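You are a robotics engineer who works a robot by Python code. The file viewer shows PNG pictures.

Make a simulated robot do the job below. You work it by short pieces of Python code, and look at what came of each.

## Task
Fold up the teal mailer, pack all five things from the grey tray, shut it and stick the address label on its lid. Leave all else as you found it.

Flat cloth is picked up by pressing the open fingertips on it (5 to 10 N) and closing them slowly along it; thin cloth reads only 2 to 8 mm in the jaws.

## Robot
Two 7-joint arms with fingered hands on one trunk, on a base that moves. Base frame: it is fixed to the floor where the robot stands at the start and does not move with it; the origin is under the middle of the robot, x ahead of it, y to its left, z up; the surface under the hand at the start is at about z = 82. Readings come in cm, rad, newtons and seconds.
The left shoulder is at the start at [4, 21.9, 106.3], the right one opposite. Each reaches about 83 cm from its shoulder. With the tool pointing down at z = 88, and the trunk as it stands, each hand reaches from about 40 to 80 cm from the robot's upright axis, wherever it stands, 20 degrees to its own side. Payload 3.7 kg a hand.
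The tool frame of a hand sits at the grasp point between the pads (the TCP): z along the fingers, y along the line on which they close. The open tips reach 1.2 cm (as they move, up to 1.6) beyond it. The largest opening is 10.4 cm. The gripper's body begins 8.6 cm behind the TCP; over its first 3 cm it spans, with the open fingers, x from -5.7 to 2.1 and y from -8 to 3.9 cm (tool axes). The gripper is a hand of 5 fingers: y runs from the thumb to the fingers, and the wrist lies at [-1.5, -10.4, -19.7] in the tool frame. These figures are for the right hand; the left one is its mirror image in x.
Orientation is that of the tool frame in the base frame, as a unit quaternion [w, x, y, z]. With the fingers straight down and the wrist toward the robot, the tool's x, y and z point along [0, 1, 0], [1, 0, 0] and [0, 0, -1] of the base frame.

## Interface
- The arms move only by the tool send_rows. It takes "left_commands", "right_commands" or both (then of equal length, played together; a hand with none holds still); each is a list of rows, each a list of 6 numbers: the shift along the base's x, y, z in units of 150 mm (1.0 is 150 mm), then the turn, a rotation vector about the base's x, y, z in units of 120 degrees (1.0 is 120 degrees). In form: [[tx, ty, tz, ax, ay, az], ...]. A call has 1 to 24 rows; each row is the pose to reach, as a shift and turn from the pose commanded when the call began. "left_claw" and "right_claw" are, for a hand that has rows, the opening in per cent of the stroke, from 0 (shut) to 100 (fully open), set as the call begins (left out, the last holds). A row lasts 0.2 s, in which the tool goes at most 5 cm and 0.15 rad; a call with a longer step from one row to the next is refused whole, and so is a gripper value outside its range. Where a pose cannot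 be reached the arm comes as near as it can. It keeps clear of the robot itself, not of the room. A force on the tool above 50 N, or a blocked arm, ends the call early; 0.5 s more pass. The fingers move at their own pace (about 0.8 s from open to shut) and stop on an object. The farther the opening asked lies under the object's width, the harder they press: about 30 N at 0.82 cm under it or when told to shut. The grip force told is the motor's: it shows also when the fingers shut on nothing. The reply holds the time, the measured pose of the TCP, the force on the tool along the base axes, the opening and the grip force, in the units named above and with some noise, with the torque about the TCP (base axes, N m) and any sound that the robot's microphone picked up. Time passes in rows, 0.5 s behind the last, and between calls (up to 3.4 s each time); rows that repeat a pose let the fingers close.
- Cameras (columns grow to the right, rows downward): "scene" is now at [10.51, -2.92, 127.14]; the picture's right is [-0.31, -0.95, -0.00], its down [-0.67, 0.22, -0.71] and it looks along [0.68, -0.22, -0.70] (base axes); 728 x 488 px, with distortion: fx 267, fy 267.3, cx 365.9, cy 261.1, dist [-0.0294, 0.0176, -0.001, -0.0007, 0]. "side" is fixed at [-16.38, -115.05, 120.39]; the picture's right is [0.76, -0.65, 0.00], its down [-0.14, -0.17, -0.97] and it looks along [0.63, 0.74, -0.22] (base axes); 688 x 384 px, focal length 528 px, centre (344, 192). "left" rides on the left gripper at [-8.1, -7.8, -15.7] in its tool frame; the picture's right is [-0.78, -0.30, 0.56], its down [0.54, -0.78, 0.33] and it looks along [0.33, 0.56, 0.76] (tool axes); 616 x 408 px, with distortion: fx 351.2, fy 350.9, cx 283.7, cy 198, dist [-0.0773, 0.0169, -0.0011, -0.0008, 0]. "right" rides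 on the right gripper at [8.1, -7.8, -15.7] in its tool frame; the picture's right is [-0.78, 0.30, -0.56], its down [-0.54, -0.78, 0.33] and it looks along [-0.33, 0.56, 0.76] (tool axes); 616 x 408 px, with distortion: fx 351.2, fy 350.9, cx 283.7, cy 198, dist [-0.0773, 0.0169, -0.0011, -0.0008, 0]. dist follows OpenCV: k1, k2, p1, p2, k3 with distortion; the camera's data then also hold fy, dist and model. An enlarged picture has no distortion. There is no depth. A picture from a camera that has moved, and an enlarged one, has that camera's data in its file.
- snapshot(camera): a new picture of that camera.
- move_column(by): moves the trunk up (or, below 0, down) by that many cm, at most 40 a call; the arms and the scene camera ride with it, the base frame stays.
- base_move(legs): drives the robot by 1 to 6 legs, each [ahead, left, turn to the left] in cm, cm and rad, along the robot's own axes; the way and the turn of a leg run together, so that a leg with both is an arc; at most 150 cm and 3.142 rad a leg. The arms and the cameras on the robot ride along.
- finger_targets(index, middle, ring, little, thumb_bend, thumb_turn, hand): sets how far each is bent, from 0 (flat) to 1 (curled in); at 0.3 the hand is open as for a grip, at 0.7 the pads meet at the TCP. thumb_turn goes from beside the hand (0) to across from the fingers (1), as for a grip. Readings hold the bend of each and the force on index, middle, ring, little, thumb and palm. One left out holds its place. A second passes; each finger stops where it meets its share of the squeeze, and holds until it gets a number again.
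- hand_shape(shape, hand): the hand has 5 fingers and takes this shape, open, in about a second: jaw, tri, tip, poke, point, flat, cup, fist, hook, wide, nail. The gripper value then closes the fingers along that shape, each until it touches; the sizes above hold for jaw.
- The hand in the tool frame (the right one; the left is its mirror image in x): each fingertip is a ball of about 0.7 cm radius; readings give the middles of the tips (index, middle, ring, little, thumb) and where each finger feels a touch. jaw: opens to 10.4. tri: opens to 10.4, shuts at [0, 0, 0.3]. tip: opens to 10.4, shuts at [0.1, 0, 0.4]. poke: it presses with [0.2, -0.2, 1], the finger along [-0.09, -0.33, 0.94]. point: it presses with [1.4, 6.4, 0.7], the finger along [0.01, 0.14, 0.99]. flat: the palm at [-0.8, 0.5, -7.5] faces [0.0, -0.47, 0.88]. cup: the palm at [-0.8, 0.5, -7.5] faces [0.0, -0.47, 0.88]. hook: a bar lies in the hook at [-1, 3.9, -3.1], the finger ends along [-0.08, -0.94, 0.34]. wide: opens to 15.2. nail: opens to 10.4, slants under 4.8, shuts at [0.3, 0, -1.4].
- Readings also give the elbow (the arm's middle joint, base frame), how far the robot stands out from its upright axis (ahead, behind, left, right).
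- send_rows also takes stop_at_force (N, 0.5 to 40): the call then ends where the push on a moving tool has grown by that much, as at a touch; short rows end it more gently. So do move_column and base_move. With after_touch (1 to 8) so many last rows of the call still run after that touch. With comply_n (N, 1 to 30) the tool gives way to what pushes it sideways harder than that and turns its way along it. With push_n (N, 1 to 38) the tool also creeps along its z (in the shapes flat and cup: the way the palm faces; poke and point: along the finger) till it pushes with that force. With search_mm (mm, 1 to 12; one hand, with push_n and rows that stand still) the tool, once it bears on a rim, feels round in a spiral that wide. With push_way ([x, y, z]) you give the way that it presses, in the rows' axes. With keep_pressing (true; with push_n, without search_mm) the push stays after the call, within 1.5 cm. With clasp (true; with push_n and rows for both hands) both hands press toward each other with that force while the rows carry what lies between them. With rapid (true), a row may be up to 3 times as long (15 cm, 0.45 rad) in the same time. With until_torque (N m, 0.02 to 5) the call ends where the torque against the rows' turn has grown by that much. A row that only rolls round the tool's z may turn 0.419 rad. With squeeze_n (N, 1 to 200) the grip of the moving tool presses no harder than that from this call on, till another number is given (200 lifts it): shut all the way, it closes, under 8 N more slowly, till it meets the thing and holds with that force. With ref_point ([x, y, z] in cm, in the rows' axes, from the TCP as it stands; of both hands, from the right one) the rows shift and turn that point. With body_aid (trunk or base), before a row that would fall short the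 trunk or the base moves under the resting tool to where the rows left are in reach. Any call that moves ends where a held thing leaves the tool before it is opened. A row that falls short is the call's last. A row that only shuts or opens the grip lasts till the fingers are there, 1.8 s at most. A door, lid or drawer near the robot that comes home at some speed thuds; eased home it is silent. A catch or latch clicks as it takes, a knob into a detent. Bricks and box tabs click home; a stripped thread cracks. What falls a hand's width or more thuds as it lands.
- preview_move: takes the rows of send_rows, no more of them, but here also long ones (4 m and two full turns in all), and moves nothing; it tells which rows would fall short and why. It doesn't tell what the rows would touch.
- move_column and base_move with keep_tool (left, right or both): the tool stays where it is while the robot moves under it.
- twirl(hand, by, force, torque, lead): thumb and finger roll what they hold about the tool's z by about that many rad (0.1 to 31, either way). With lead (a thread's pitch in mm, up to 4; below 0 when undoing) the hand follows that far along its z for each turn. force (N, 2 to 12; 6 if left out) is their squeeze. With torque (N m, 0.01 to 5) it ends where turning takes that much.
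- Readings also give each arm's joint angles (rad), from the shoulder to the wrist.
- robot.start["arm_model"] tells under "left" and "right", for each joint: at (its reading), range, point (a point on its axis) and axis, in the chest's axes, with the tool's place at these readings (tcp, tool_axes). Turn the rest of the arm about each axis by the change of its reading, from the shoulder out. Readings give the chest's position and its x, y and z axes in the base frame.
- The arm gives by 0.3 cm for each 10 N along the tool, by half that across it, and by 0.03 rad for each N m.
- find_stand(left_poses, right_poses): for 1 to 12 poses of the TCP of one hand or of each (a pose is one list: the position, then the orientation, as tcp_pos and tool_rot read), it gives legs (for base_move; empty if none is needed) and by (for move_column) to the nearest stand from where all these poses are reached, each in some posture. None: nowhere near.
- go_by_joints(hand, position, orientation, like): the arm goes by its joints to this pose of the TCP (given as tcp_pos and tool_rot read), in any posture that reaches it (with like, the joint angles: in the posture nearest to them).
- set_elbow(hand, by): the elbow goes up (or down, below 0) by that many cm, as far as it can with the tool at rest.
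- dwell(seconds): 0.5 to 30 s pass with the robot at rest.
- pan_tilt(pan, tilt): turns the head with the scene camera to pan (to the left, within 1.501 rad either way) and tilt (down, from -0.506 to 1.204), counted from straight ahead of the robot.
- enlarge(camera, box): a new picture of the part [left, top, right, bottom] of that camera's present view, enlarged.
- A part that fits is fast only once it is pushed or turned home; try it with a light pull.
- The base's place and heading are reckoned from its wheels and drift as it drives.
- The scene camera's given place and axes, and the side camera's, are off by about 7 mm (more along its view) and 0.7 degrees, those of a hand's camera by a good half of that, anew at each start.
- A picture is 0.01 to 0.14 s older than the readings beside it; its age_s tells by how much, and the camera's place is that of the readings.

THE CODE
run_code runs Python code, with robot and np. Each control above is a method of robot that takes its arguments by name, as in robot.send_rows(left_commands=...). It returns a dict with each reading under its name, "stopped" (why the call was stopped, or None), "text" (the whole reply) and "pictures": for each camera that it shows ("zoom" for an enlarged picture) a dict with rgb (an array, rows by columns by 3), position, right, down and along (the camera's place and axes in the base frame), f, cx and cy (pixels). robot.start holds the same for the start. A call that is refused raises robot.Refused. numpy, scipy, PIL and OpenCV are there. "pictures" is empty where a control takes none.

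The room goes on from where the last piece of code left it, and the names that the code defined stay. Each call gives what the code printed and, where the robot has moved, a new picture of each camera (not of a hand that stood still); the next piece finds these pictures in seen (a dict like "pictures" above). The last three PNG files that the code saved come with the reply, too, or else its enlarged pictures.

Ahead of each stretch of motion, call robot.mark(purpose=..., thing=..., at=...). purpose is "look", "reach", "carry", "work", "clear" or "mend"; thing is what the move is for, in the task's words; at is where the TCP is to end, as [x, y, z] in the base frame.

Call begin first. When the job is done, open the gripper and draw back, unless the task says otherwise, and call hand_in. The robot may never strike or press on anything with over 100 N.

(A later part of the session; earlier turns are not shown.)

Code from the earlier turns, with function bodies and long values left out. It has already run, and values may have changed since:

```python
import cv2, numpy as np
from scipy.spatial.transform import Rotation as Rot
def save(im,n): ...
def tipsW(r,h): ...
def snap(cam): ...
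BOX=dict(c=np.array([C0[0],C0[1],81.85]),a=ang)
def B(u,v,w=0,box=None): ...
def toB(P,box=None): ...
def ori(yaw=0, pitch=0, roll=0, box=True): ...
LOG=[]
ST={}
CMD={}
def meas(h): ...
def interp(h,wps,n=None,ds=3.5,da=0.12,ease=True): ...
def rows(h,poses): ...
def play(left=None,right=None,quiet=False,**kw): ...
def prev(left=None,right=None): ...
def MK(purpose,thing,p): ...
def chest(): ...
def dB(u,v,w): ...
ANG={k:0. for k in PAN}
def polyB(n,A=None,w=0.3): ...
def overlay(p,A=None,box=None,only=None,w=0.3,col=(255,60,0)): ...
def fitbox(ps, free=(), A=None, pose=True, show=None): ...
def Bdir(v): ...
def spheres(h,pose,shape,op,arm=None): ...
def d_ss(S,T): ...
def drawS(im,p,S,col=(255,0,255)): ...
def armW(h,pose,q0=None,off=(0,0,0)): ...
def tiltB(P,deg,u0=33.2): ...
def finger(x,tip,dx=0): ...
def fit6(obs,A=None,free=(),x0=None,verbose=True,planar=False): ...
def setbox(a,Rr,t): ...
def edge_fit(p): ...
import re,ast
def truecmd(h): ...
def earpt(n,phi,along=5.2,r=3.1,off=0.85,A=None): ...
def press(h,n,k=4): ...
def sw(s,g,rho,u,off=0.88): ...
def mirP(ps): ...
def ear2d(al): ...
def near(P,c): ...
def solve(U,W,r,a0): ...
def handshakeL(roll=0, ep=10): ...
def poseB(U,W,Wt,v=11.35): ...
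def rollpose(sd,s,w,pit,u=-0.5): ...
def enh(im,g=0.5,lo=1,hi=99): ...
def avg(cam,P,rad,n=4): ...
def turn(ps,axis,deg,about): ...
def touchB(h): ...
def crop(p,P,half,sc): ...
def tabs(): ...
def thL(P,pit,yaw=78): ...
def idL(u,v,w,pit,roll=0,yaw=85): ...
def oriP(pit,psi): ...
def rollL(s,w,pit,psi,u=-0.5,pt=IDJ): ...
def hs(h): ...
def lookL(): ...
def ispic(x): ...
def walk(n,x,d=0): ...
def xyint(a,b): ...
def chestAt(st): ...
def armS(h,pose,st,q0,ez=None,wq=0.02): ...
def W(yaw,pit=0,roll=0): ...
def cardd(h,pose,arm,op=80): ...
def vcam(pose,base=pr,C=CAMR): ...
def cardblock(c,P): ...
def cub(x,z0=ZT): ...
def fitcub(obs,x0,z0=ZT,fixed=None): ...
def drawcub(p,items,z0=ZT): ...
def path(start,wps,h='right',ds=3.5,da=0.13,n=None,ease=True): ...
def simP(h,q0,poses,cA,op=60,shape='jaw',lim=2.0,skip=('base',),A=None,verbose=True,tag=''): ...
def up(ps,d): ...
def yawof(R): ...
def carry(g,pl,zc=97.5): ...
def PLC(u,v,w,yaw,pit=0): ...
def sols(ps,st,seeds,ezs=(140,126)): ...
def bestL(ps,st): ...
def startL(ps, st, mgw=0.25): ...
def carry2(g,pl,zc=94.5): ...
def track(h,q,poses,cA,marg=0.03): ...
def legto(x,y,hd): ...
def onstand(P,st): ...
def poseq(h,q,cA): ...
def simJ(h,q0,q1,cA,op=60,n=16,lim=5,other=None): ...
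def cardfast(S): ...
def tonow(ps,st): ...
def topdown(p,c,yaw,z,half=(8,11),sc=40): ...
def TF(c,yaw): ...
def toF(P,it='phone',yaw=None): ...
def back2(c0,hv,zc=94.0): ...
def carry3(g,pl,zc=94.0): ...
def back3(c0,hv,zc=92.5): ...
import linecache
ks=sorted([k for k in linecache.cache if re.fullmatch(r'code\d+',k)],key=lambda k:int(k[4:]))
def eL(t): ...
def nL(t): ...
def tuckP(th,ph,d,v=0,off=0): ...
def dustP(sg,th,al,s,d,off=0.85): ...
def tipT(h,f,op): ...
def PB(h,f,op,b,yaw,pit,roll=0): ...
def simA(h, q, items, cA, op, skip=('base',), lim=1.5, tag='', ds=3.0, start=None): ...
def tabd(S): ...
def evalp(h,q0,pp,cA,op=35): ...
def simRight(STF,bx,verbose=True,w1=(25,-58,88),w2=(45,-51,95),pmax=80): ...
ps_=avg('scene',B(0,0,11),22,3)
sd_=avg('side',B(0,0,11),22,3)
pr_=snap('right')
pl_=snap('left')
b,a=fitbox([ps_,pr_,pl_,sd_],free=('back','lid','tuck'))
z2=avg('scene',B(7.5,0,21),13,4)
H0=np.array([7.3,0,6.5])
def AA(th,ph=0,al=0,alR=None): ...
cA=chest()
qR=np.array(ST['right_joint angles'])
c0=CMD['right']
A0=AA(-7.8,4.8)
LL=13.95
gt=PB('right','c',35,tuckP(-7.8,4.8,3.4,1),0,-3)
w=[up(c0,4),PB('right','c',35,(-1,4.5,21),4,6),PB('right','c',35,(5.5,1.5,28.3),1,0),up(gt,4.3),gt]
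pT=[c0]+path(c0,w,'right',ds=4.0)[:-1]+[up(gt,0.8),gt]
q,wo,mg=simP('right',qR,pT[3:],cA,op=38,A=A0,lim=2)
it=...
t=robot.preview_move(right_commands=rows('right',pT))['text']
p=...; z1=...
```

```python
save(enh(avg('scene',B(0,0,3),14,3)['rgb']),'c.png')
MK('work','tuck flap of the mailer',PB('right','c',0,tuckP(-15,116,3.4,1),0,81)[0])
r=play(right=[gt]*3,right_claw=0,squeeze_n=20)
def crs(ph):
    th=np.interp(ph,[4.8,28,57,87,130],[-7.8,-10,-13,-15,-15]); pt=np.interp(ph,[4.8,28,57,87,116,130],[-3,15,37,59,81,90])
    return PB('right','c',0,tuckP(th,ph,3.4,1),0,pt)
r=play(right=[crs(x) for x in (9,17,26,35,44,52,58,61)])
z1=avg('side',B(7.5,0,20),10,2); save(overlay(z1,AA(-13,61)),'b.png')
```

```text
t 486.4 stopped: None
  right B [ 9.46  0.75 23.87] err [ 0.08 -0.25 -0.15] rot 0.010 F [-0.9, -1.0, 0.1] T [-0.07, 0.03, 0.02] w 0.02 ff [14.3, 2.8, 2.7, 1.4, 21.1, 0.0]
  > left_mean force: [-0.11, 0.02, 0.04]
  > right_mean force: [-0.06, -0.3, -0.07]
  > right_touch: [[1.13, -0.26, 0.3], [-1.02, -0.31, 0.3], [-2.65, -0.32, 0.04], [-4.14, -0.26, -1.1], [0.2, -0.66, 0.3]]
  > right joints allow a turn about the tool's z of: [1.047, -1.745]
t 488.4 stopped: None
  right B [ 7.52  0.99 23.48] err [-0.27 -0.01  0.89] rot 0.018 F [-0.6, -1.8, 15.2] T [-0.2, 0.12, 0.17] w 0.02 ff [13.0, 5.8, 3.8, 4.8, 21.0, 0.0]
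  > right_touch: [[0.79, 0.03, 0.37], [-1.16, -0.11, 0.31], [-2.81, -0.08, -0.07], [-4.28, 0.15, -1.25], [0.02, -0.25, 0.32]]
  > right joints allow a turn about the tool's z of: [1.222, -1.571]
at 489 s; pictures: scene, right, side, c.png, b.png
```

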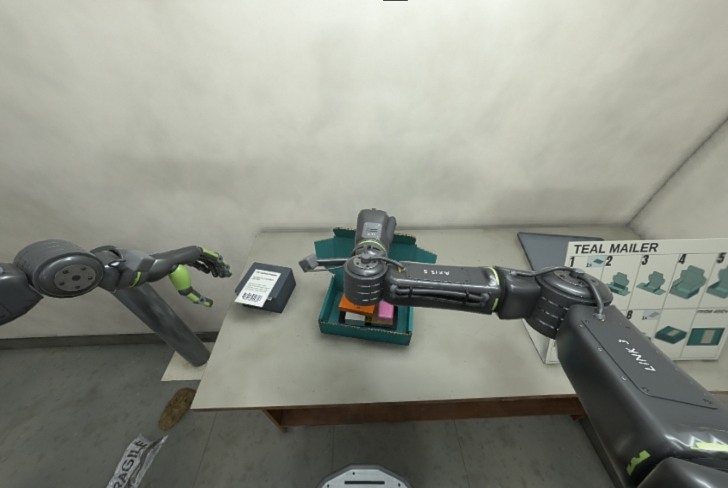

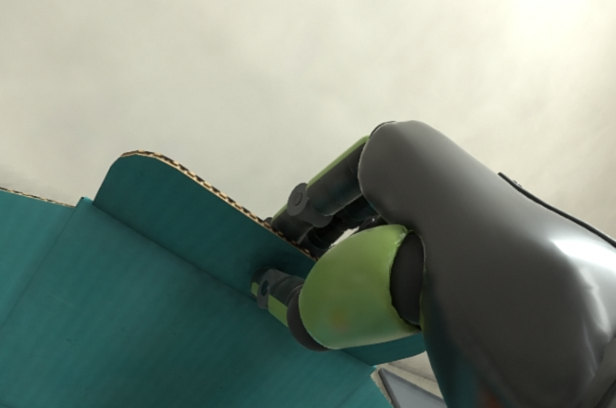

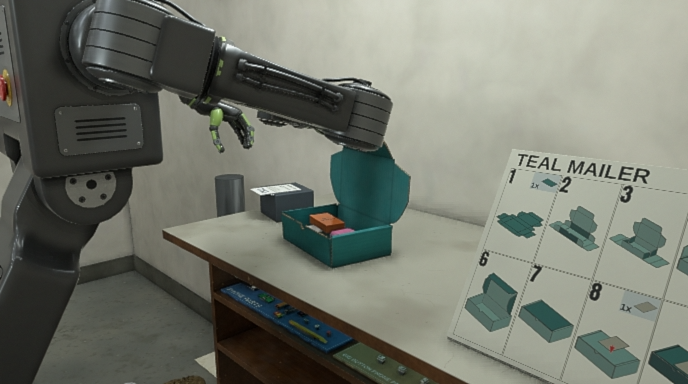

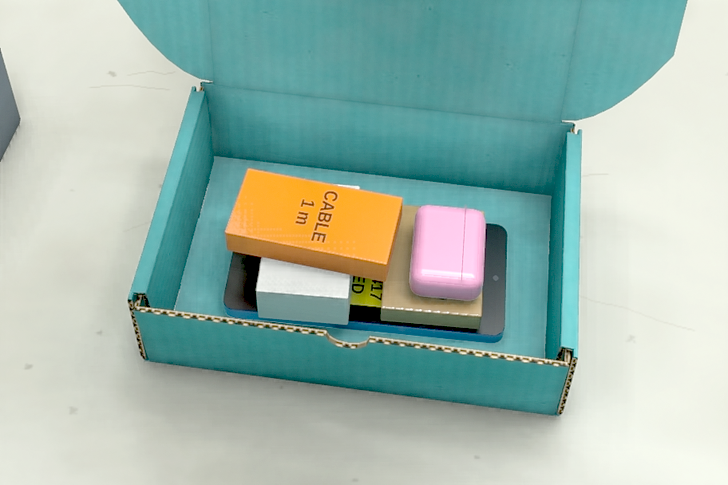

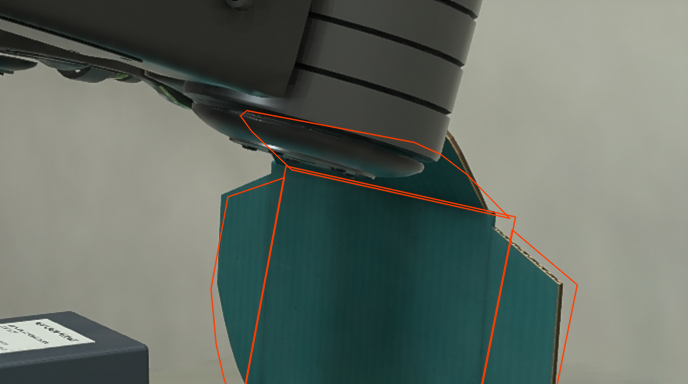

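```python
def crs(ph):
    th=np.interp(ph,[4.8,28,57,87,130],[-7.8,-10,-13,-15,-15]); pt=np.interp(ph,[4.8,28,57,87,110,120,130],[-3,15,37,61,76,79,80])
    return PB('right','c',0,tuckP(th,ph,3.4,1),0,pt)
pp=[crs(x) for x in (66,75,84,93,102,110,117,120)]
simP('right',np.array(ST['right_joint angles']),pp,chest(),op=0,A=AA(-13,110),skip=('base','tuck'),lim=5)
r=play(right=pp)
sd_=avg('side',B(3,0,14),18,2); pr_=snap('right'); pl_=snap('left'); ps_=avg('scene',B(0,0,11),22,2)
b,a=fitbox([sd_,pr_,pl_,ps_],free=('lid','tuck'),A=AA(-12,105))
save(overlay(sd_,a,b),'b.png'); save(overlay(pr_,a,b),'a.png')
```

```text
n 8 mg (0.27, 6, 7) err 0.0 dq 0.16 ez 107..112>107 {'lid': (1.7, (-1.0, 1.0, 0.0), 7), 'card': (17.2, 0), 'wall': (29.3, 0), 'front': (3.9, (-2.0, -10.0, -20.0), 7)}
t 490.4 stopped: None
  right B [ 7.14  1.14 20.07] err [-0.2   0.14  0.92] rot 0.024 F [1.1, -0.9, 14.6] T [-0.26, -0.31, -0.04] w 0.02 ff [17.0, 10.2, 6.1, 0.0, 17.9, 0.1]
  > right_touch: [[0.5, 0.26, 0.57], [-1.39, 0.17, 0.8], [-2.8, -0.03, 0.24], -, [-0.03, -0.33, 0.05]]
  > right joints allow a turn about the tool's z of: [1.571, -3.665]
shift [0.59 0.14 0.  ] yaw -8.77 {'lid': np.float64(-7.7), 'tuck': np.float64(104.0)} cost 14871 12684
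at 490 s; pictures: scene, right, side, b.png, a.png
```

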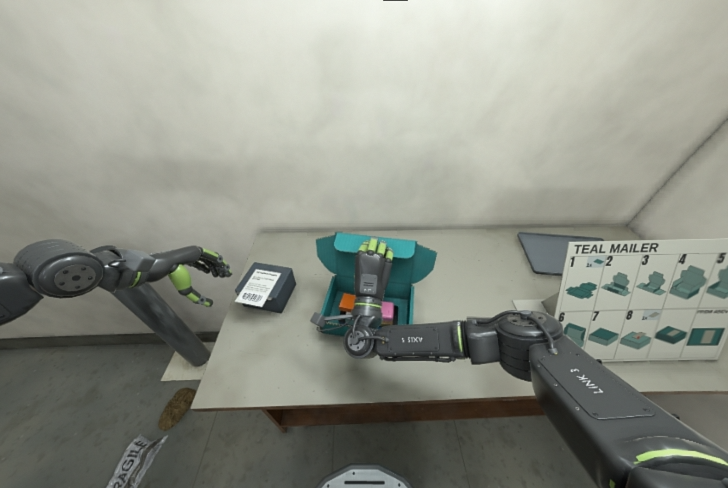

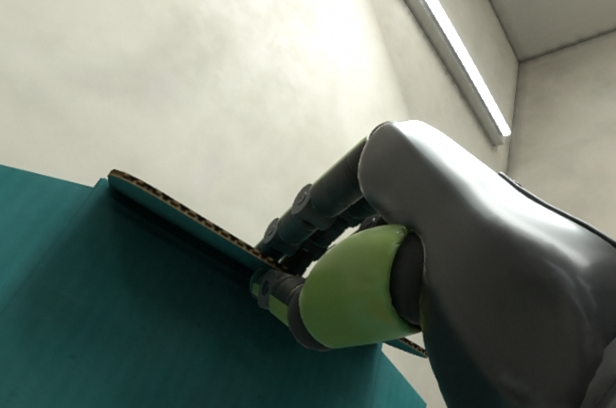

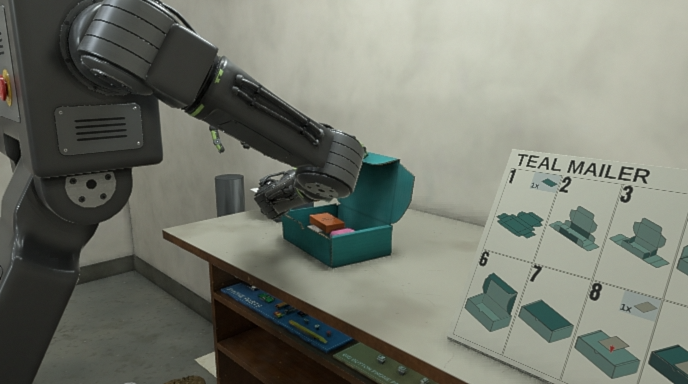

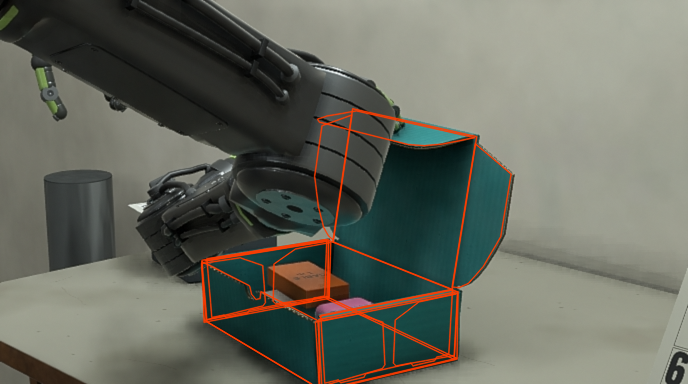

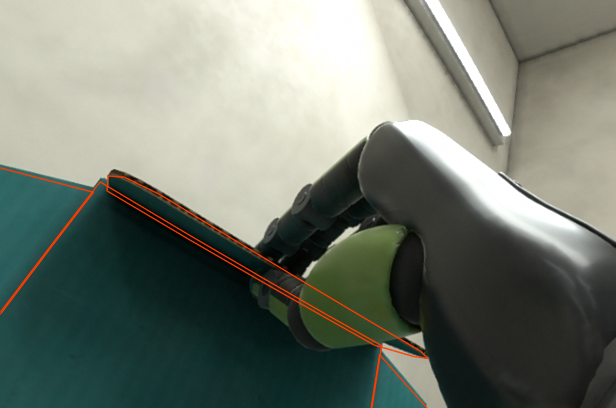

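```python
rr=robot.snapshot(camera='right'); print([k for k in rr if k!='pictures']); print(rr['text'][:600])
print(len(LOG), type(LOG[-1]))
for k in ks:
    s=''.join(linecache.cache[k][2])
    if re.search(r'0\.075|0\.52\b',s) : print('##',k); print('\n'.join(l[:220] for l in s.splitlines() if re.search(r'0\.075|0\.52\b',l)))
```

```text
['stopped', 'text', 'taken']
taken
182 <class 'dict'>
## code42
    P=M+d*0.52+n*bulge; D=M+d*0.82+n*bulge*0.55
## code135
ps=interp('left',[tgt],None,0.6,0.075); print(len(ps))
at 490 s; pictures: none, as the robot has not moved
```

```python
BOX['c']=BOX['c']+dB(0.25,0.05,0); BOX['a']=np.radians(-8.4)
def CG(h,th,al,d=3.3,s=8.5,op=40,yaw=41,pit=5,roll=28,rho=0,off=0.95):
    sg=1 if h=='left' else -1
    R=Rot.from_rotvec(-np.radians(rho)*dB(0,1,0))*ori(-sg*yaw,pit,-sg*roll)
    return (B(*dustP(sg,th,al,s,d,off))-R.apply(tipT(h,'t',op)),R)
def idxinfo(h,ps,th,op):
    out=[]
    for f in 'im':
        b=np.ravel(toB(ps[0]+ps[1].apply(tipT(h,f,op))))-H0; out.append((round(-b@nL(th)-0.85,2),round(b@eL(th),1),round(abs(b[1]),1)))
    return out
cA=chest(); qL=np.array(ST['left_joint angles']); SRn=spheres('right',meas('right'),'jaw',0,poseq('right',ST['right_joint angles'],cA)[1])
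th=-11; op=45
seq=[(CG('left',th,0,9,9.5,op,pit=0,off=2.2),0),(CG('left',th,0,4.2,8.5,op,pit=0,off=1.6),0),(CG('left',th,30,4.1,8.5,op,pit=1),30),(CG('left',th,60,3.8,8.5,op,pit=3),60),(CG('left',th,98,3.3,8.5,op),98)]
it=[(ps,AA(th,104,al,0)) for ps,al in seq]
q,cur,SS=simA('left',qL,it,cA,op,tag='L',start=CMD['left'],lim=1.5)
print([round(d_ss(S,SRn),1) for S in SS], idxinfo('left',cur,th,op))
for t_,rho in [(0,5),(20,18),(40,32),(58,44)]:
    ps=CG('left',t_,98,3.3,8.5,op,rho=rho); q,cur,_=simA('left',q,[(ps,AA(t_,55,98))],cA,op,tag=f'low{t_}',start=cur); print('    ',idxinfo('left',ps,t_,op))
```

```text
L 0 mg (0.03, 4) err 14.4 ws 61 el [ 37.   7. 119.] {'card': (57.2, 0)}
L 1 mg (0.03, 4) err 3.1 ws 61 el [ 39.  -6. 118.] {'dL': (0.5, (0.0, -3.0, 0.0), 0), 'card': (52.6, 0)}
L 2 mg (0.2, 4) err 0.0 ws 61 el [ 39.  -3. 118.] {'dL': (-0.1, (0.0, -3.0, 0.0), 0), 'card': (51.9, 0)}
L 3 mg (0.65, 4) err 0.0 ws 59 el [ 37.   3. 116.] {'lid': (0.4, (-1.0, 3.0, 0.0), 0), 'tuck': (1.5, (-1.0, 4.0, -4.0), 0), 'dL': (-0.1, (0.0, -3.0, 0.0), 0), 'card': (50.5, 0)}
L 4 mg (0.79, 2) err 0.0 ws 57 el [ 37.   5. 116.] {'lid': (-0.2, (-1.0, 3.0, 0.0), 0), 'tuck': (0.9, (-1.0, 4.0, -4.0), 0), 'dL': (-0.1, (0.0, -3.0, 0.0), 0), 'card': (48.3, 0)}
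[14.8, 11.1, 9.1, 7.3, 5.3] [(np.float64(-0.02), np.float64(10.0), np.float64(6.4)), (np.float64(1.1), np.float64(9.4), np.float64(7.5))]
low0 0 mg (0.88, 5) err 0.0 ws 54 el [ 35.   8. 115.] {'lid': (-0.0, (-1.0, 3.0, 0.0), 0), 'tuck': (1.4, (-1.0, 4.0, -5.0), 0), 'dL': (-0.1, (-0.0, -3.0, 0.0), 0), 'card': (48.2, 0)}
     [(np.float64(0.12), np.float64(9.6), np.float64(6.4)), (np.float64(1.16), np.float64(8.8), np.float64(7.5))]
low20 0 mg (0.93, 5) err 0.0 ws 49 el [ 32.  13. 113.] {'lid': (0.1, (-1.0, 3.0, 0.0), 0), 'dL': (-0.1, (0.0, -3.0, 0.0), 0), 'card': (48.1, 0)}
     [(np.float64(0.21), np.float64(9.0), np.float64(6.4)), (np.float64(1.15), np.float64(8.1), np.float64(7.5))]
low40 0 mg (0.9, 4) err 0.0 ws 45 el [ 28.  16. 111.] {'lid': (0.1, (-1.0, 3.0, 0.0), 0), 'dL': (-0.1, (0.0, -3.0, 0.0), 0), 'card': (48.2, 0)}
     [(np.float64(0.24), np.float64(8.5), np.float64(6.4)), (np.float64(1.09), np.float64(7.6), np.float64(7.5))]
low58 0 mg (0.84, 4) err 0.0 ws 44 el [ 24.  16. 107.] {'lid': (0.1, (-1.0, 3.0, 0.0), 0), 'efL': (1.5, (0.0, -3.0, 0.0), 0), 'dL': (-0.1, (0.0, -3.0, 0.0), 0), 'oL': (0.8, (0.0, -3.0, 0.0), 0), 'sL': (0.5, (0.0, -3.0, 0.0), 0), 'iL': (0.5, (0.0, -3.0, 0.0), 0), 'card': (48.5, 0)}
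     [(np.float64(0.22), np.float64(8.1), np.float64(6.4)), (np.float64(0.96), np.float64(7.0), np.float64(7.5))]
at 490 s; pictures: none, as the robot has not moved
```

```python
th=-1; op=45
seq=[(CG('left',th,0,8.2,9.5,op,pit=14,roll=22,off=-3.5),0),(CG('left',th,0,7.5,9,op,pit=8,roll=22,off=1.2),0),(CG('left',th,0,4.2,8.5,op,pit=5,roll=24,off=1.6),0),(CG('left',th,30,4.1,8.5,op,pit=5,roll=26),30),(CG('left',th,60,3.8,8.5,op,pit=6,rho=2),60),(CG('left',th,98,3.3,8.5,op,rho=4),98)]
it=[(ps,AA(th,100,al,0)) for ps,al in seq]
q,cur,SS=simA('left',qL,it,cA,op,tag='L',start=CMD['left'],lim=1.5)
pu=PB('right','c',0,tuckP(-4,104,3.4,1),0,80); print(toB(pu[0]),toB(CMD['right'][0]))
qq,_,_=simP('right',np.array(ST['right_joint angles']),[pu],cA,op=0,A=AA(-1,100),skip=('base','tuck'),lim=5)
SRn=spheres('right',pu,'jaw',0,poseq('right',qq,cA)[1])
print([round(d_ss(S,SRn),1) for S in SS], idxinfo('left',cur,th,op))
```

```text
L 0 mg (0.53, 5) err 0.0 ws 54 el [ 33.  13. 119.] {'dL': (-0.0, (-1.0, 3.0, 0.0), 0), 'card': (56.0, 0)}
L 1 mg (0.51, 5) err 0.0 ws 59 el [ 38.   5. 119.] {'dL': (1.3, (-0.0, -3.0, 0.0), 0), 'card': (55.5, 0)}
L 2 mg (0.4, 4) err 0.0 ws 60 el [ 39.   0. 119.] {'dL': (0.5, (-0.0, -3.0, 0.0), 0), 'card': (52.4, 0)}
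L 3 mg (0.52, 5) err 0.0 ws 58 el [ 37.   5. 119.] {'dL': (-0.1, (-0.0, -3.0, 0.0), 0), 'card': (51.9, 0)}
L 4 mg (0.53, 5) err 0.0 ws 56 el [ 36.   8. 118.] {'lid': (0.6, (-1.0, 3.0, 0.0), 0), 'dL': (-0.1, (0.0, -3.0, 0.0), 0), 'card': (50.5, 0)}
L 5 mg (0.57, 5) err 0.0 ws 55 el [ 36.   8. 119.] {'lid': (-0.0, (-1.0, 3.0, 0.0), 0), 'tuck': (1.4, (-1.0, 4.0, -4.0), 0), 'dL': (-0.1, (0.0, -3.0, 0.0), 0), 'card': (48.2, 0)}
[ 4.63  1.   19.88] [ 7.08  0.98 19.15]
 n 1 mg (0.26, 6, 0) err 0.0 dq 0.06 ez 106..106>106 {'lid': (1.7, (-1.0, 1.0, 0.0), 0), 'card': (18.6, 0), 'wall': (32.8, 0)}
[12.1, 13.5, 11.4, 9.6, 7.7, 5.6] [(np.float64(0.12), np.float64(9.6), np.float64(6.4)), (np.float64(1.16), np.float64(8.8), np.float64(7.5))]
at 490 s; pictures: none, as the robot has not moved
```

```python
th=-1
wl=[CG('left',th,0,11.5,10.5,op,pit=14,roll=22,off=-8),CG('left',th,0,11,9.5,op,pit=12,roll=22,off=-3),CG('left',th,0,7.5,9,op,pit=8,roll=22,off=1.0),CG('left',th,0,4.3,8.5,op,pit=5,roll=24,off=1.7)]
pL=path(CMD['left'],wl,'left',ds=3.0); n=len(pL)
fine=path(CMD['left'],wl,'left',ds=0.8)
q,wo,mg=simP('left',qL,fine,cA,op=op,A=AA(th,82),lim=2); print(n)
pu=PB('right','c',0,tuckP(-1,82,3.1,1)-[0,0,0.2],0,79)
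pR=interp('right',[pu],n=4,ease=False); pR+= [pu]*(n-4)
t=robot.preview_move(left_commands=rows('left',pL),right_commands=rows('right',pR))['text']; print(t[:300])
if 'every row is in reach' in t and min(v[0] for v in wo.values())>0.3:
    MK('reach','left dust flap of the mailer',pL[-1][0])
    r=play(left=pL,right=pR,left_claw=op)
    sd_=avg('side',B(3,0,14),18,2); pr_=snap('right'); pl_=snap('left'); ps_=avg('scene',B(0,0,11),22,2)
    b,a=fitbox([pr_,pl_,ps_],free=('lid','tuck','dL'),A=AA(-1,82))
    save(overlay(pl_,a,b),'a.png'); save(overlay(ps_,a,b),'b.png')
```

```text
n 39 mg (0.38, 4, 38) err 0.0 dq 0.07 ez 118..123>118 {'card': (52.5, 38), 'wall': (17.2, 38), 'dL': (0.4, (-0.0, -3.0, 0.0), 35)}
12
every row is in reach
left fingertips at the last pose, as now bent (base frame): [[70.4, -21.3, 97.4], [71.6, -20.3, 96.7], [72.8, -19.2, 96.4], [74.2, -18.1, 96.9], [65.9, -15.5, 96.7]]
right fingertips at the last pose, as now bent (base frame): [[60.1, -28.3, 103.0], [59.8, -30.0, 103.1], [59.3,
t 494.0 stopped: None
  left B [11.33 12.81 15.44] err [-0.3   0.19 -0.01] rot 0.004 F [0.4, 0.2, -0.9] T [-0.01, -0.02, -0.02] w 4.66 ff [0.0, 0.0, 0.0, 0.1, 0.5, 0.0]
  right B [ 4.07  1.15 20.89] err [-0.12  0.15  0.1 ] rot 0.013 F [0.5, 0.9, 4.8] T [-0.13, -0.05, 0.02] w 0.02 ff [12.6, 5.9, 2.9, 0.4, 17.4, 0.1]
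  > left_touch: [-, -, -, -, [-0.68, -4.39, -1.52]]
  > right_touch: [[0.41, 0.03, 0.51], [-1.23, -0.08, 0.39], [-2.7, -0.07, 0.15], [-4.2, -0.29, -1.17], [-0.12, -0.42, 0.19]]
  > left joints allow a turn about the tool's z of: [0.0, -1.92]
  > right joints allow a turn about the tool's z of: [1.745, -3.142]
shift [-0.01  0.17  0.  ] yaw -9.05 {'lid': np.float64(2.6), 'tuck': np.float64(84.4), 'dL': np.float64(1.9)} cost 18658 16326
at 494 s; pictures: scene, right, left, side, a.png, b.png
```

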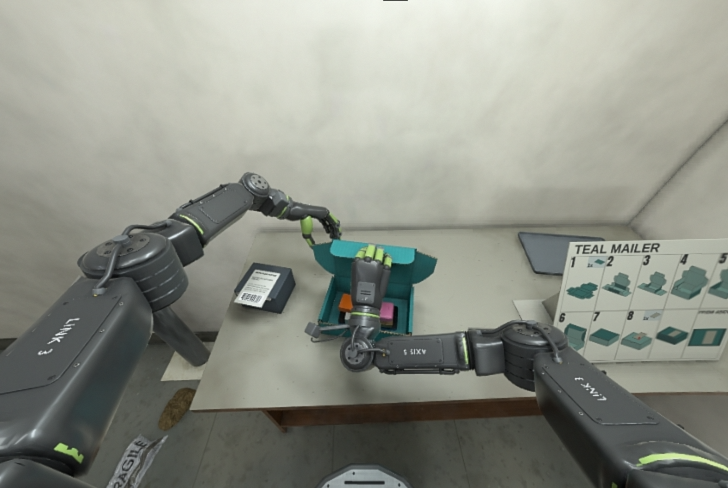

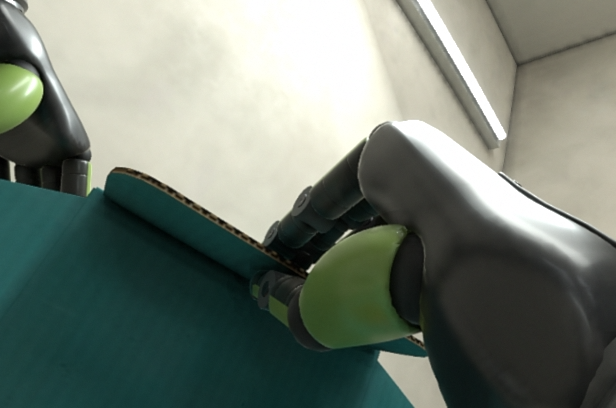

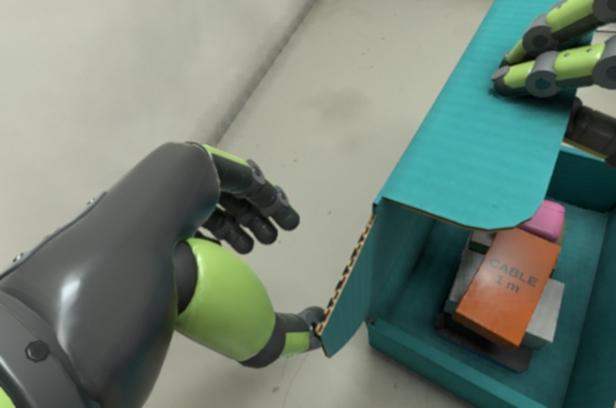

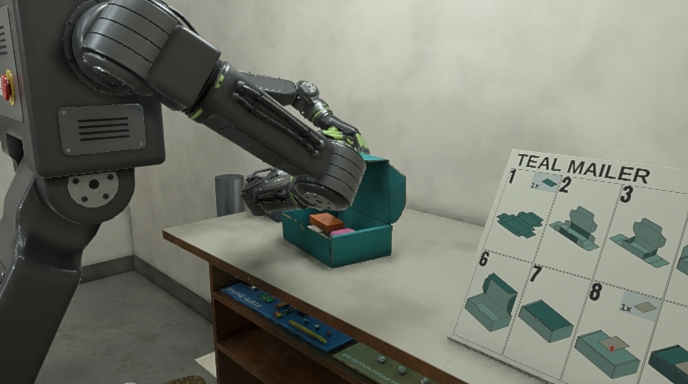

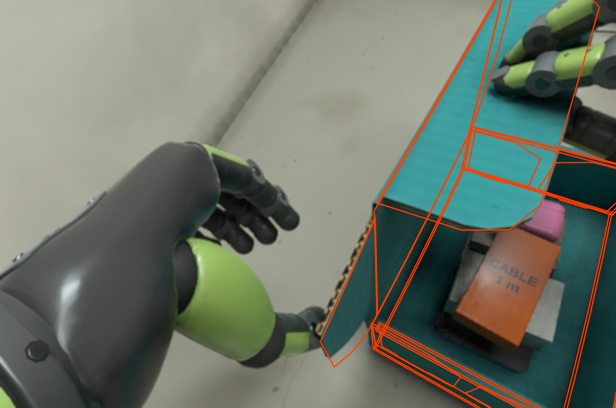

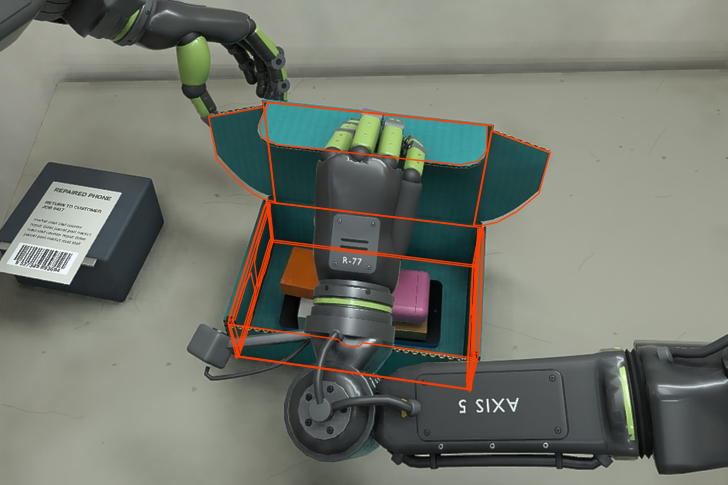

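```python
BOX['c']=BOX['c']+dB(0,0.1,0); BOX['a']=np.radians(-8.7)
def fold(h,al,th=0,rho0=0):
    return CG(h,th,al,np.interp(al,[0,30,60,98],[4.2,4.05,3.75,3.3]),8.5,op,pit=5,roll=np.interp(al,[0,60],[24,28]),rho=rho0+np.interp(al,[30,98],[0,5]),off=np.interp(al,[0,40,98],[1.5,1.05,0.95]))
MK('work','left dust flap of the mailer',fold('left',98)[0])
r=play(left=[fold('left',x) for x in (6,16,26,32)])
print(r['right_ft_force'],r['right_torque'])
pl_=snap('left'); ps_=avg('scene',B(0,0,11),22,2)
b,a=fitbox([pl_,ps_],free=('lid','tuck','dL'),A=AA(0,84,32,0),pose=False)
save(overlay(pl_,a,b),'a.png')
```

```text
t 495.2 stopped: None
  left B [ 8.48 12.58 15.58] err [-0.14  0.23  0.1 ] rot 0.007 F [3.2, 1.0, -0.2] T [0.04, -0.02, -0.07] w 4.56 ff [0.0, 0.0, 0.0, 0.0, 3.2, 0.0]
  > left_touch: [-, -, -, -, [-0.25, -3.43, 1.12]]
  > right_touch: [[0.41, 0.01, 0.49], [-1.19, 0.14, 0.31], [-2.79, -0.03, 0.08], [-4.17, -0.27, -1.16], [-0.11, -0.43, 0.23]]
  > left joints allow a turn about the tool's z of: [0.175, -2.094]
[-1.5, -0.3, 5.6] [-0.09, -0.03, 0.1]
shift [0. 0. 0.] yaw -8.70 {'lid': np.float64(4.0), 'tuck': np.float64(87.1), 'dL': np.float64(30.1)} cost 20285 19462
at 495 s; pictures: scene, left, side, a.png
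```

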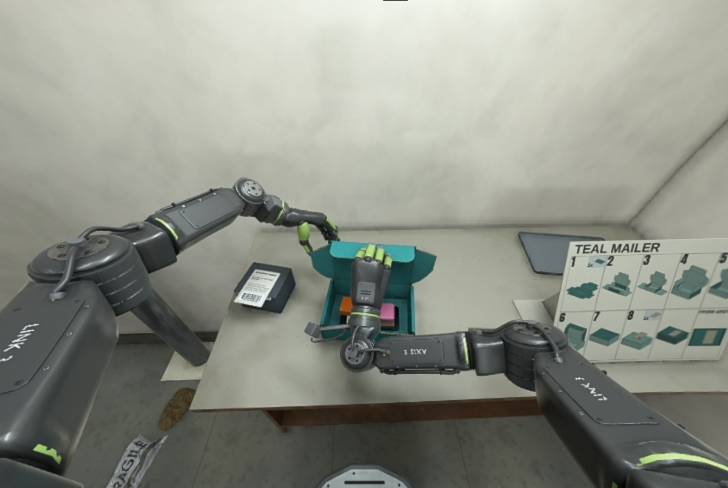

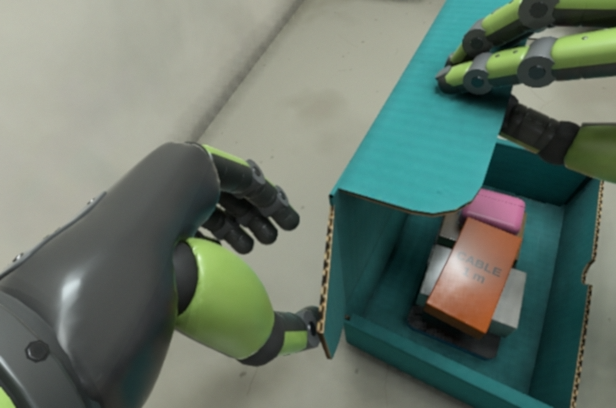

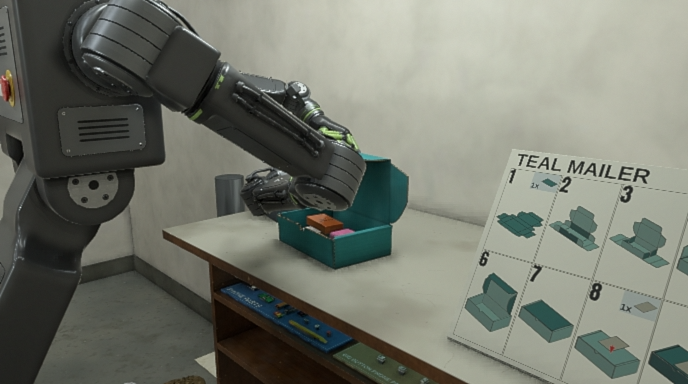

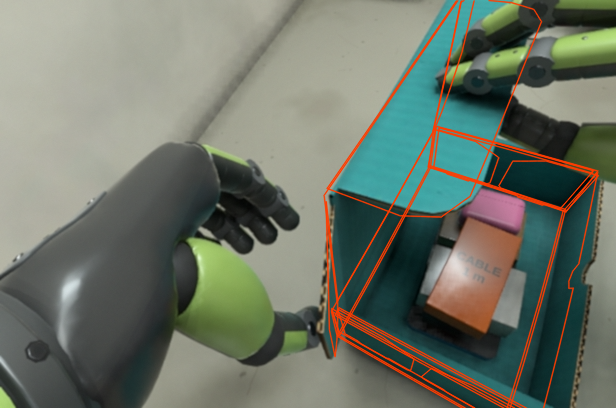

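```python
pr_=snap('right'); sd_=avg('side',B(3,0,14),18,2)
b,a=fitbox([pl_,ps_,pr_],free=('lid','tuck','dL'),A=AA(0,84,25,0))
save(overlay(pl_,a,b),'a.png'); save(overlay(ps_,a,b),'b.png'); save(overlay(sd_,a,b),'c.png')
```

```text
shift [-0.68 -0.2   0.  ] yaw -5.29 {'lid': np.float64(0.4), 'tuck': np.float64(88.9), 'dL': np.float64(18.6)} cost 26399 18421
at 495 s; pictures: a.png, b.png, c.png
```

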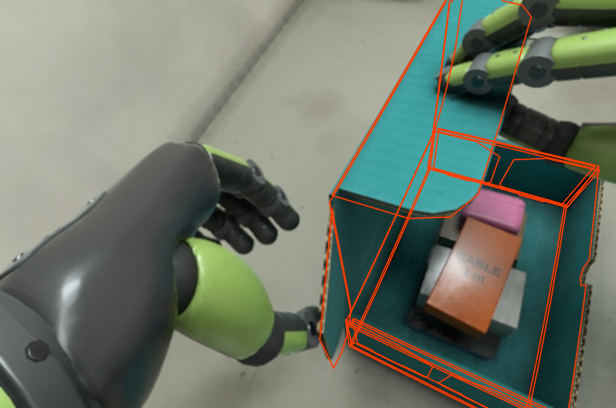

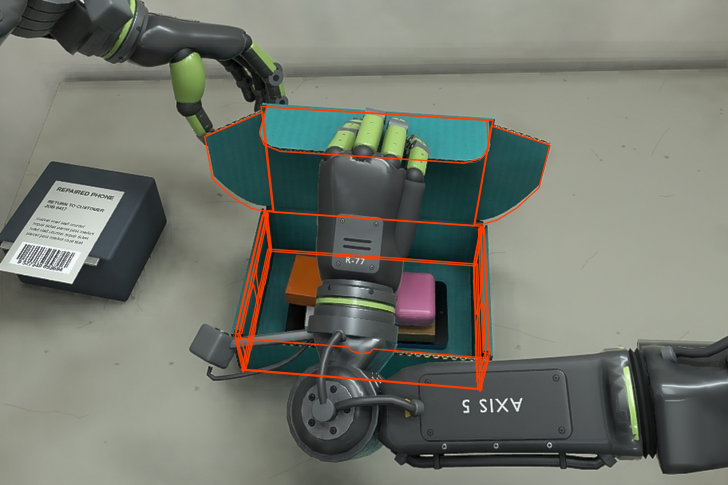

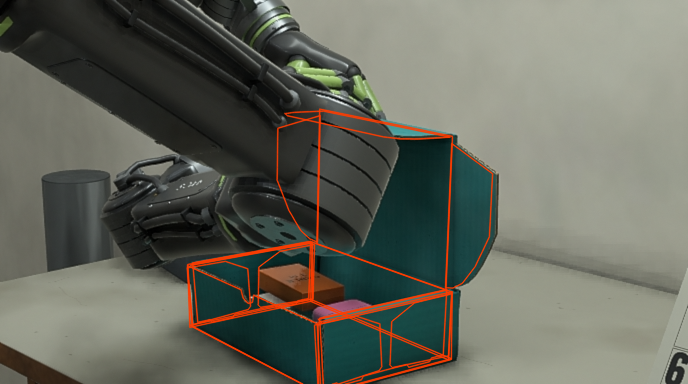

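```python
BOX.update(b); ANG.update(a)
T=toB(tipsW(ST,'left'))[4]; print(T, np.hypot(T[0]-7.6,T[1]-10.2))
def fold(h,al,th=0,rho0=0):
    return CG(h,th,al,np.interp(al,[0,19,35,55,100],[4.3,4.1,3.7,3.35,3.2]),8.5,op,pit=5,roll=np.interp(al,[0,60],[24,28]),rho=rho0+np.interp(al,[30,98],[0,5]),off=np.interp(al,[0,19,100],[1.5,0.9,0.95]))
pd_=(CMD['right'][0]+[0,0,-1.45],CMD['right'][1])
als=(20,22,30,40,52,65,78,90,98,101)
pL=[fold('left',x,-2) for x in als]; pR=[(CMD['right'][0]+[0,0,-0.8],pd_[1])]+[pd_]*(len(als)-1)
print(np.round(pL[0][0]-CMD['left'][0],2), idxinfo('left',pL[-1],-2,op))
MK('work','left dust flap of the mailer',pL[-1][0])
r=play(left=pL,right=pR)
pl_=snap('left'); ps_=avg('scene',B(0,0,11),22,2); pr_=snap('right')
b,a=fitbox([pl_,ps_,pr_],free=('lid','tuck','dL'),A=AA(-2,100,95,0))
save(overlay(pl_,a,b),'a.png'); save(overlay(ps_,a,b),'b.png')
```

```text
[ 7.65 14.3  15.01] 4.098922450279192
[-0.45  0.53  0.01] [(np.float64(0.15), np.float64(9.7), np.float64(6.2)), (np.float64(1.22), np.float64(9.0), np.float64(7.3))]
t 497.7 stopped: None
  left B [ 6.67  9.15 15.77] err [-0.06  0.48 -0.02] rot 0.010 F [5.9, 5.3, -0.7] T [0.03, 0.04, 0.09] w 4.32 ff [5.6, 0.1, 0.1, 0.0, 2.0, 0.1]
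  right B [ 4.75  0.85 20.15] err [-0.17  0.01  0.81] rot 0.030 F [-4.4, -4.4, 14.9] T [-0.12, -0.38, -0.02] w 0.02 ff [22.0, 8.3, 4.3, 0.1, 19.3, 0.0]
  > left_touch: [[-0.83, 2.6, 0.39], -, -, -, [-0.38, -2.4, 0.54]]
  > right_touch: [[0.63, 0.29, 0.58], [-1.03, 0.25, 0.57], [-2.83, 0.06, 0.18], -, [0.02, -0.4, 0.06]]
  > left joints allow a turn about the tool's z of: [0.698, -2.443]
  > right joints allow a turn about the tool's z of: [1.745, -3.316]
shift [0.07 0.19 0.  ] yaw -5.55 {'lid': np.float64(-0.2), 'tuck': np.float64(99.1), 'dL': np.float64(96.2)} cost 23006 21903
at 498 s; pictures: scene, right, left, side, a.png, b.png
```

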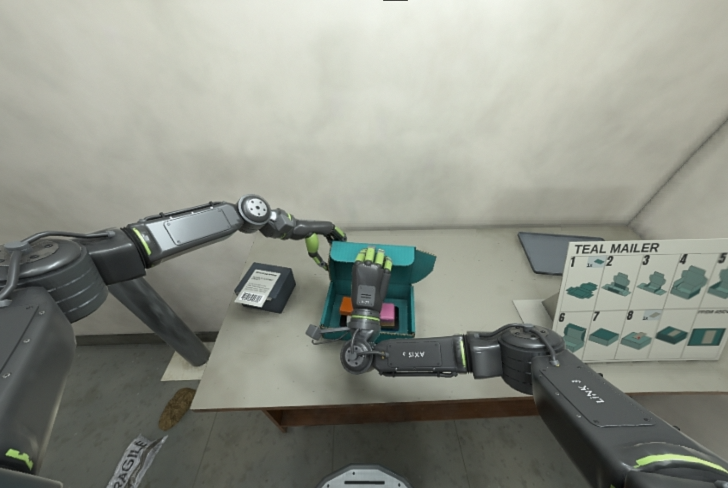

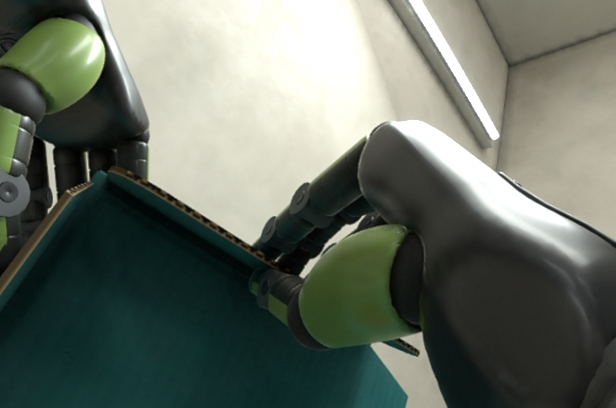

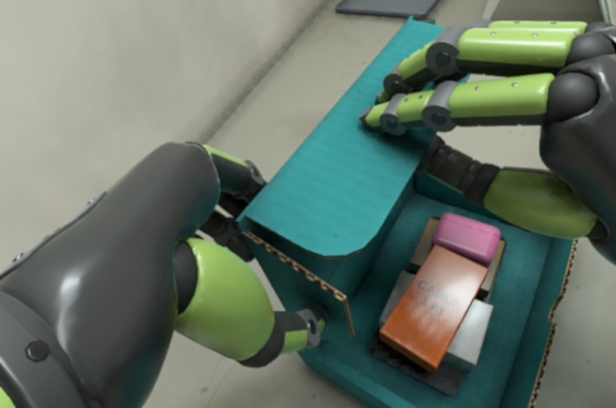

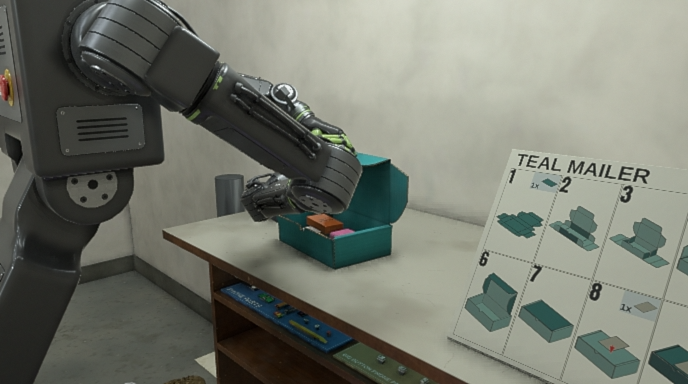

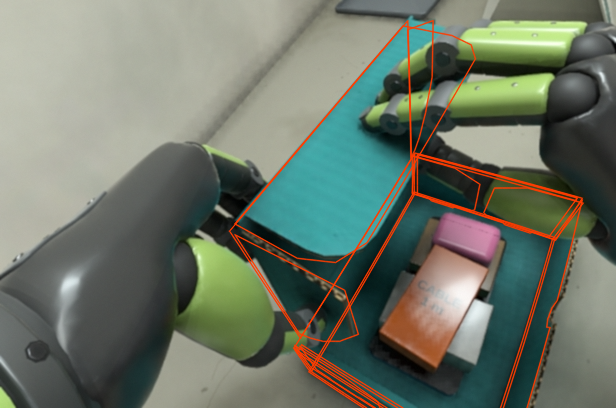

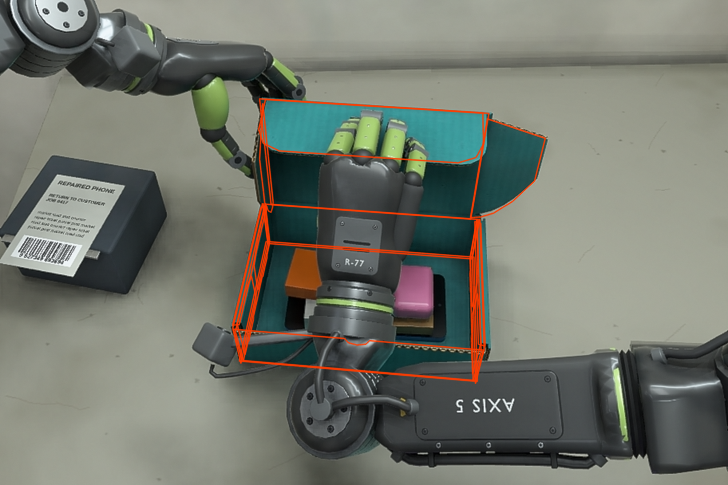

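```python
BOX['c']=BOX['c']+dB(0.05,-0.12,0); BOX['a']=np.radians(-5.6)
cA=chest(); qL=np.array(ST['left_joint angles']); qR=np.array(ST['right_joint angles']); cl=CMD['left']; cr=CMD['right']
th=-3; A1=AA(th,54,50,0)
opL=58
gl=PB('left','c',opL,tuckP(th,54,3.2,1.5),-3,40)
wl=[(cl[0]+dB(0.6,2.2,0.2),cl[1]),PB('left','t',opL,(3.3,15.8,16.5),-36,14,-24),PB('left','t',opL,(1.2,14.0,19.6),-24,32,-12),PB('left','t',opL,(1.6,8.5,19.7),-10,40,-3),gl]
wr=[(cr[0]+dB(0,0,1.6),cr[1]),PB('right','c',45,(0.3,-2,23.0),2,68),PB('right','c',45,(-1,-13,22),15,45,8),CG('right',th,0,11.3,10,op,pit=16,roll=20,off=-6.5),CG('right',th,0,10.8,9.5,op,pit=11,roll=22,off=-3),CG('right',th,0,7.5,8.6,op,pit=6,roll=22,off=1.1),CG('right',th,0,4.4,8.0,op,pit=2,roll=24,off=1.9)]
pR=path(cr,wr,'right',ds=3.6,da=0.135); n=len(pR); print(n)
k=3; pL=[wl[0]]*0+path(cl,wl,'left',n=n)
simP('right',qR,path(cr,wr,'right',ds=0.8,da=0.04)[6:],cA,op=50,A=A1,lim=1.5,tag='R')
simP('left',qL,path(cl,wl,'left',ds=0.8,da=0.04)[3:],cA,op=opL,A=A1,lim=1.5,tag='L')
QL=track('left',qL,pL,cA); QR=track('right',qR,pR,cA)
print([round(d_ss(spheres('left',a_,'jaw',opL,poseq('left',ql,cA)[1]),spheres('right',b_,'jaw',50,poseq('right',qr,cA)[1])),1) for a_,b_,ql,qr in zip(pL,pR,QL,QR)])
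print(QL[-1].round(2),QR[-1].round(2))
```

```text
17
R n 54 mg (0.03, 3, 34) err 0.0 dq 0.35 ez 105..130>128 {'tuck': (0.4, (-1.0, 3.0, 0.0), 0), 'card': (5.3, 41), 'wall': (20.8, 53), 'dR': (0.4, (0.0, -3.0, 0.0), 51)}
L n 34 mg (0.03, 3, 33) err 26.8 dq 0.61 ez 120..140>131 {'lid': (0.5, (-1.0, 4.0, 0.0), 9), 'dL': (-0.7, (-0.0, -4.0, 0.0), 0), 'card': (37.8, 33), 'wall': (23.3, 0), 'tuck': (1.0, (-1.0, 4.0, 0.0), 8)}
[7.0, 11.8, 15.6, 18.1, 20.0, 22.2, 23.6, 24.0, 24.7, 24.7, 24.6, 24.4, 23.9, 21.8, 18.4, 15.0, 13.4]
[ 1.57  0.87 -2.24  1.74  2.83  0.8  -0.97] [ 1.78  0.44 -2.54  1.02  0.15  0.67  2.22]
at 498 s; pictures: none, as the robot has not moved
```

```python
print(qL,qR)
for a_,ql,b_,qr in zip(pL,QL,pR,QR): print(ql.round(2),poseq('left',ql,cA)[1][3].round(0),'|',qr.round(2),poseq('right',qr,cA)[1][3].round(0))
```

```text
[ 1.47  0.6  -1.75  1.23  2.33 -0.67 -0.46] [ 0.94  0.21 -1.74  1.51 -1.09 -1.72  1.83]
[ 1.46  0.59 -1.73  1.18  2.34 -0.71 -0.5 ] [ 35.  10. 120.] | [ 0.95  0.24 -1.72  1.58 -1.05 -1.71  1.79] [ 33. -55. 105.]
[ 1.47  0.65 -1.73  1.22  2.34 -0.67 -0.49] [ 35.  12. 120.] | [ 0.96  0.35 -1.7   1.83 -0.97 -1.71  1.69] [ 33. -58. 106.]
[ 1.48  0.73 -1.75  1.32  2.32 -0.58 -0.43] [ 33.  14. 121.] | [ 0.97  0.46 -1.68  2.03 -0.87 -1.68  1.64] [ 32. -62. 107.]
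[ 1.52  0.79 -1.8   1.43  2.26 -0.45 -0.36] [ 32.  15. 122.] | [ 0.99  0.61 -1.66  2.16 -0.75 -1.59  1.68] [ 30. -66. 109.]
[ 1.59  0.82 -1.9   1.54  2.17 -0.3  -0.23] [ 31.  16. 123.] | [ 1.02  0.77 -1.63  2.27 -0.62 -1.45  1.73] [ 28. -70. 111.]
[ 1.73  0.82 -2.11  1.65  2.06 -0.11 -0.05] [ 31.  16. 126.] | [ 1.06  0.94 -1.62  2.33 -0.49 -1.28  1.78] [ 25. -74. 114.]
[ 1.98  0.7  -2.49  1.74  2.08  0.2   0.1 ] [ 32.  14. 132.] | [ 1.12  1.08 -1.61  2.34 -0.35 -1.06  1.81] [ 23. -76. 116.]
[ 2.02  0.69 -2.54  1.83  2.41  0.32 -0.22] [ 32.  14. 133.] | [ 1.18  1.16 -1.61  2.28 -0.21 -0.82  1.77] [ 21. -78. 118.]
[ 2.01  0.72 -2.5   1.9   2.61  0.43 -0.47] [ 31.  14. 133.] | [ 1.27  1.2  -1.65  2.2  -0.02 -0.59  1.67] [ 20. -78. 120.]
[ 2.02  0.68 -2.52  1.96  2.74  0.59 -0.57] [ 32.  13. 133.] | [ 1.42  1.22 -1.77  2.09  0.25 -0.38  1.48] [ 20. -79. 121.]
[ 2.02  0.59 -2.54  2.    2.83  0.76 -0.62] [ 33.  11. 134.] | [ 1.72  1.17 -2.09  1.96  0.64 -0.17  1.2 ] [ 22. -78. 125.]
[ 1.96  0.57 -2.54  2.02  2.83  0.91 -0.64] [ 34.  10. 133.] | [ 2.03  1.   -2.53  1.81  0.45  0.11  1.56] [ 25. -76. 130.]
[ 1.91  0.57 -2.54  2.09  2.83  1.12 -0.74] [ 35.  10. 131.] | [ 2.    0.91 -2.53  1.64  0.15  0.31  1.92] [ 27. -74. 131.]
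[ 1.61  0.87 -2.24  1.81  2.83  0.82 -1.04] [ 30.  17. 123.] | [ 1.94  0.76 -2.54  1.43  0.15  0.45  2.01] [ 31. -71. 131.]
[ 1.57  0.87 -2.24  1.74  2.83  0.8  -0.97] [ 30.  18. 122.] | [ 1.88  0.62 -2.54  1.26  0.16  0.53  2.08] [ 33. -67. 130.]
[ 1.87  0.57 -2.54  2.04  2.83  1.1  -0.67] [ 35.  11. 130.] | [ 1.81  0.49 -2.54  1.09  0.15  0.62  2.18] [ 36. -64. 129.]
[ 1.57  0.87 -2.24  1.74  2.83  0.8  -0.97] [ 30.  18. 122.] | [ 1.78  0.44 -2.54  1.02  0.15  0.67  2.22] [ 37. -62. 128.]
at 498 s; pictures: none, as the robot has not moved
```

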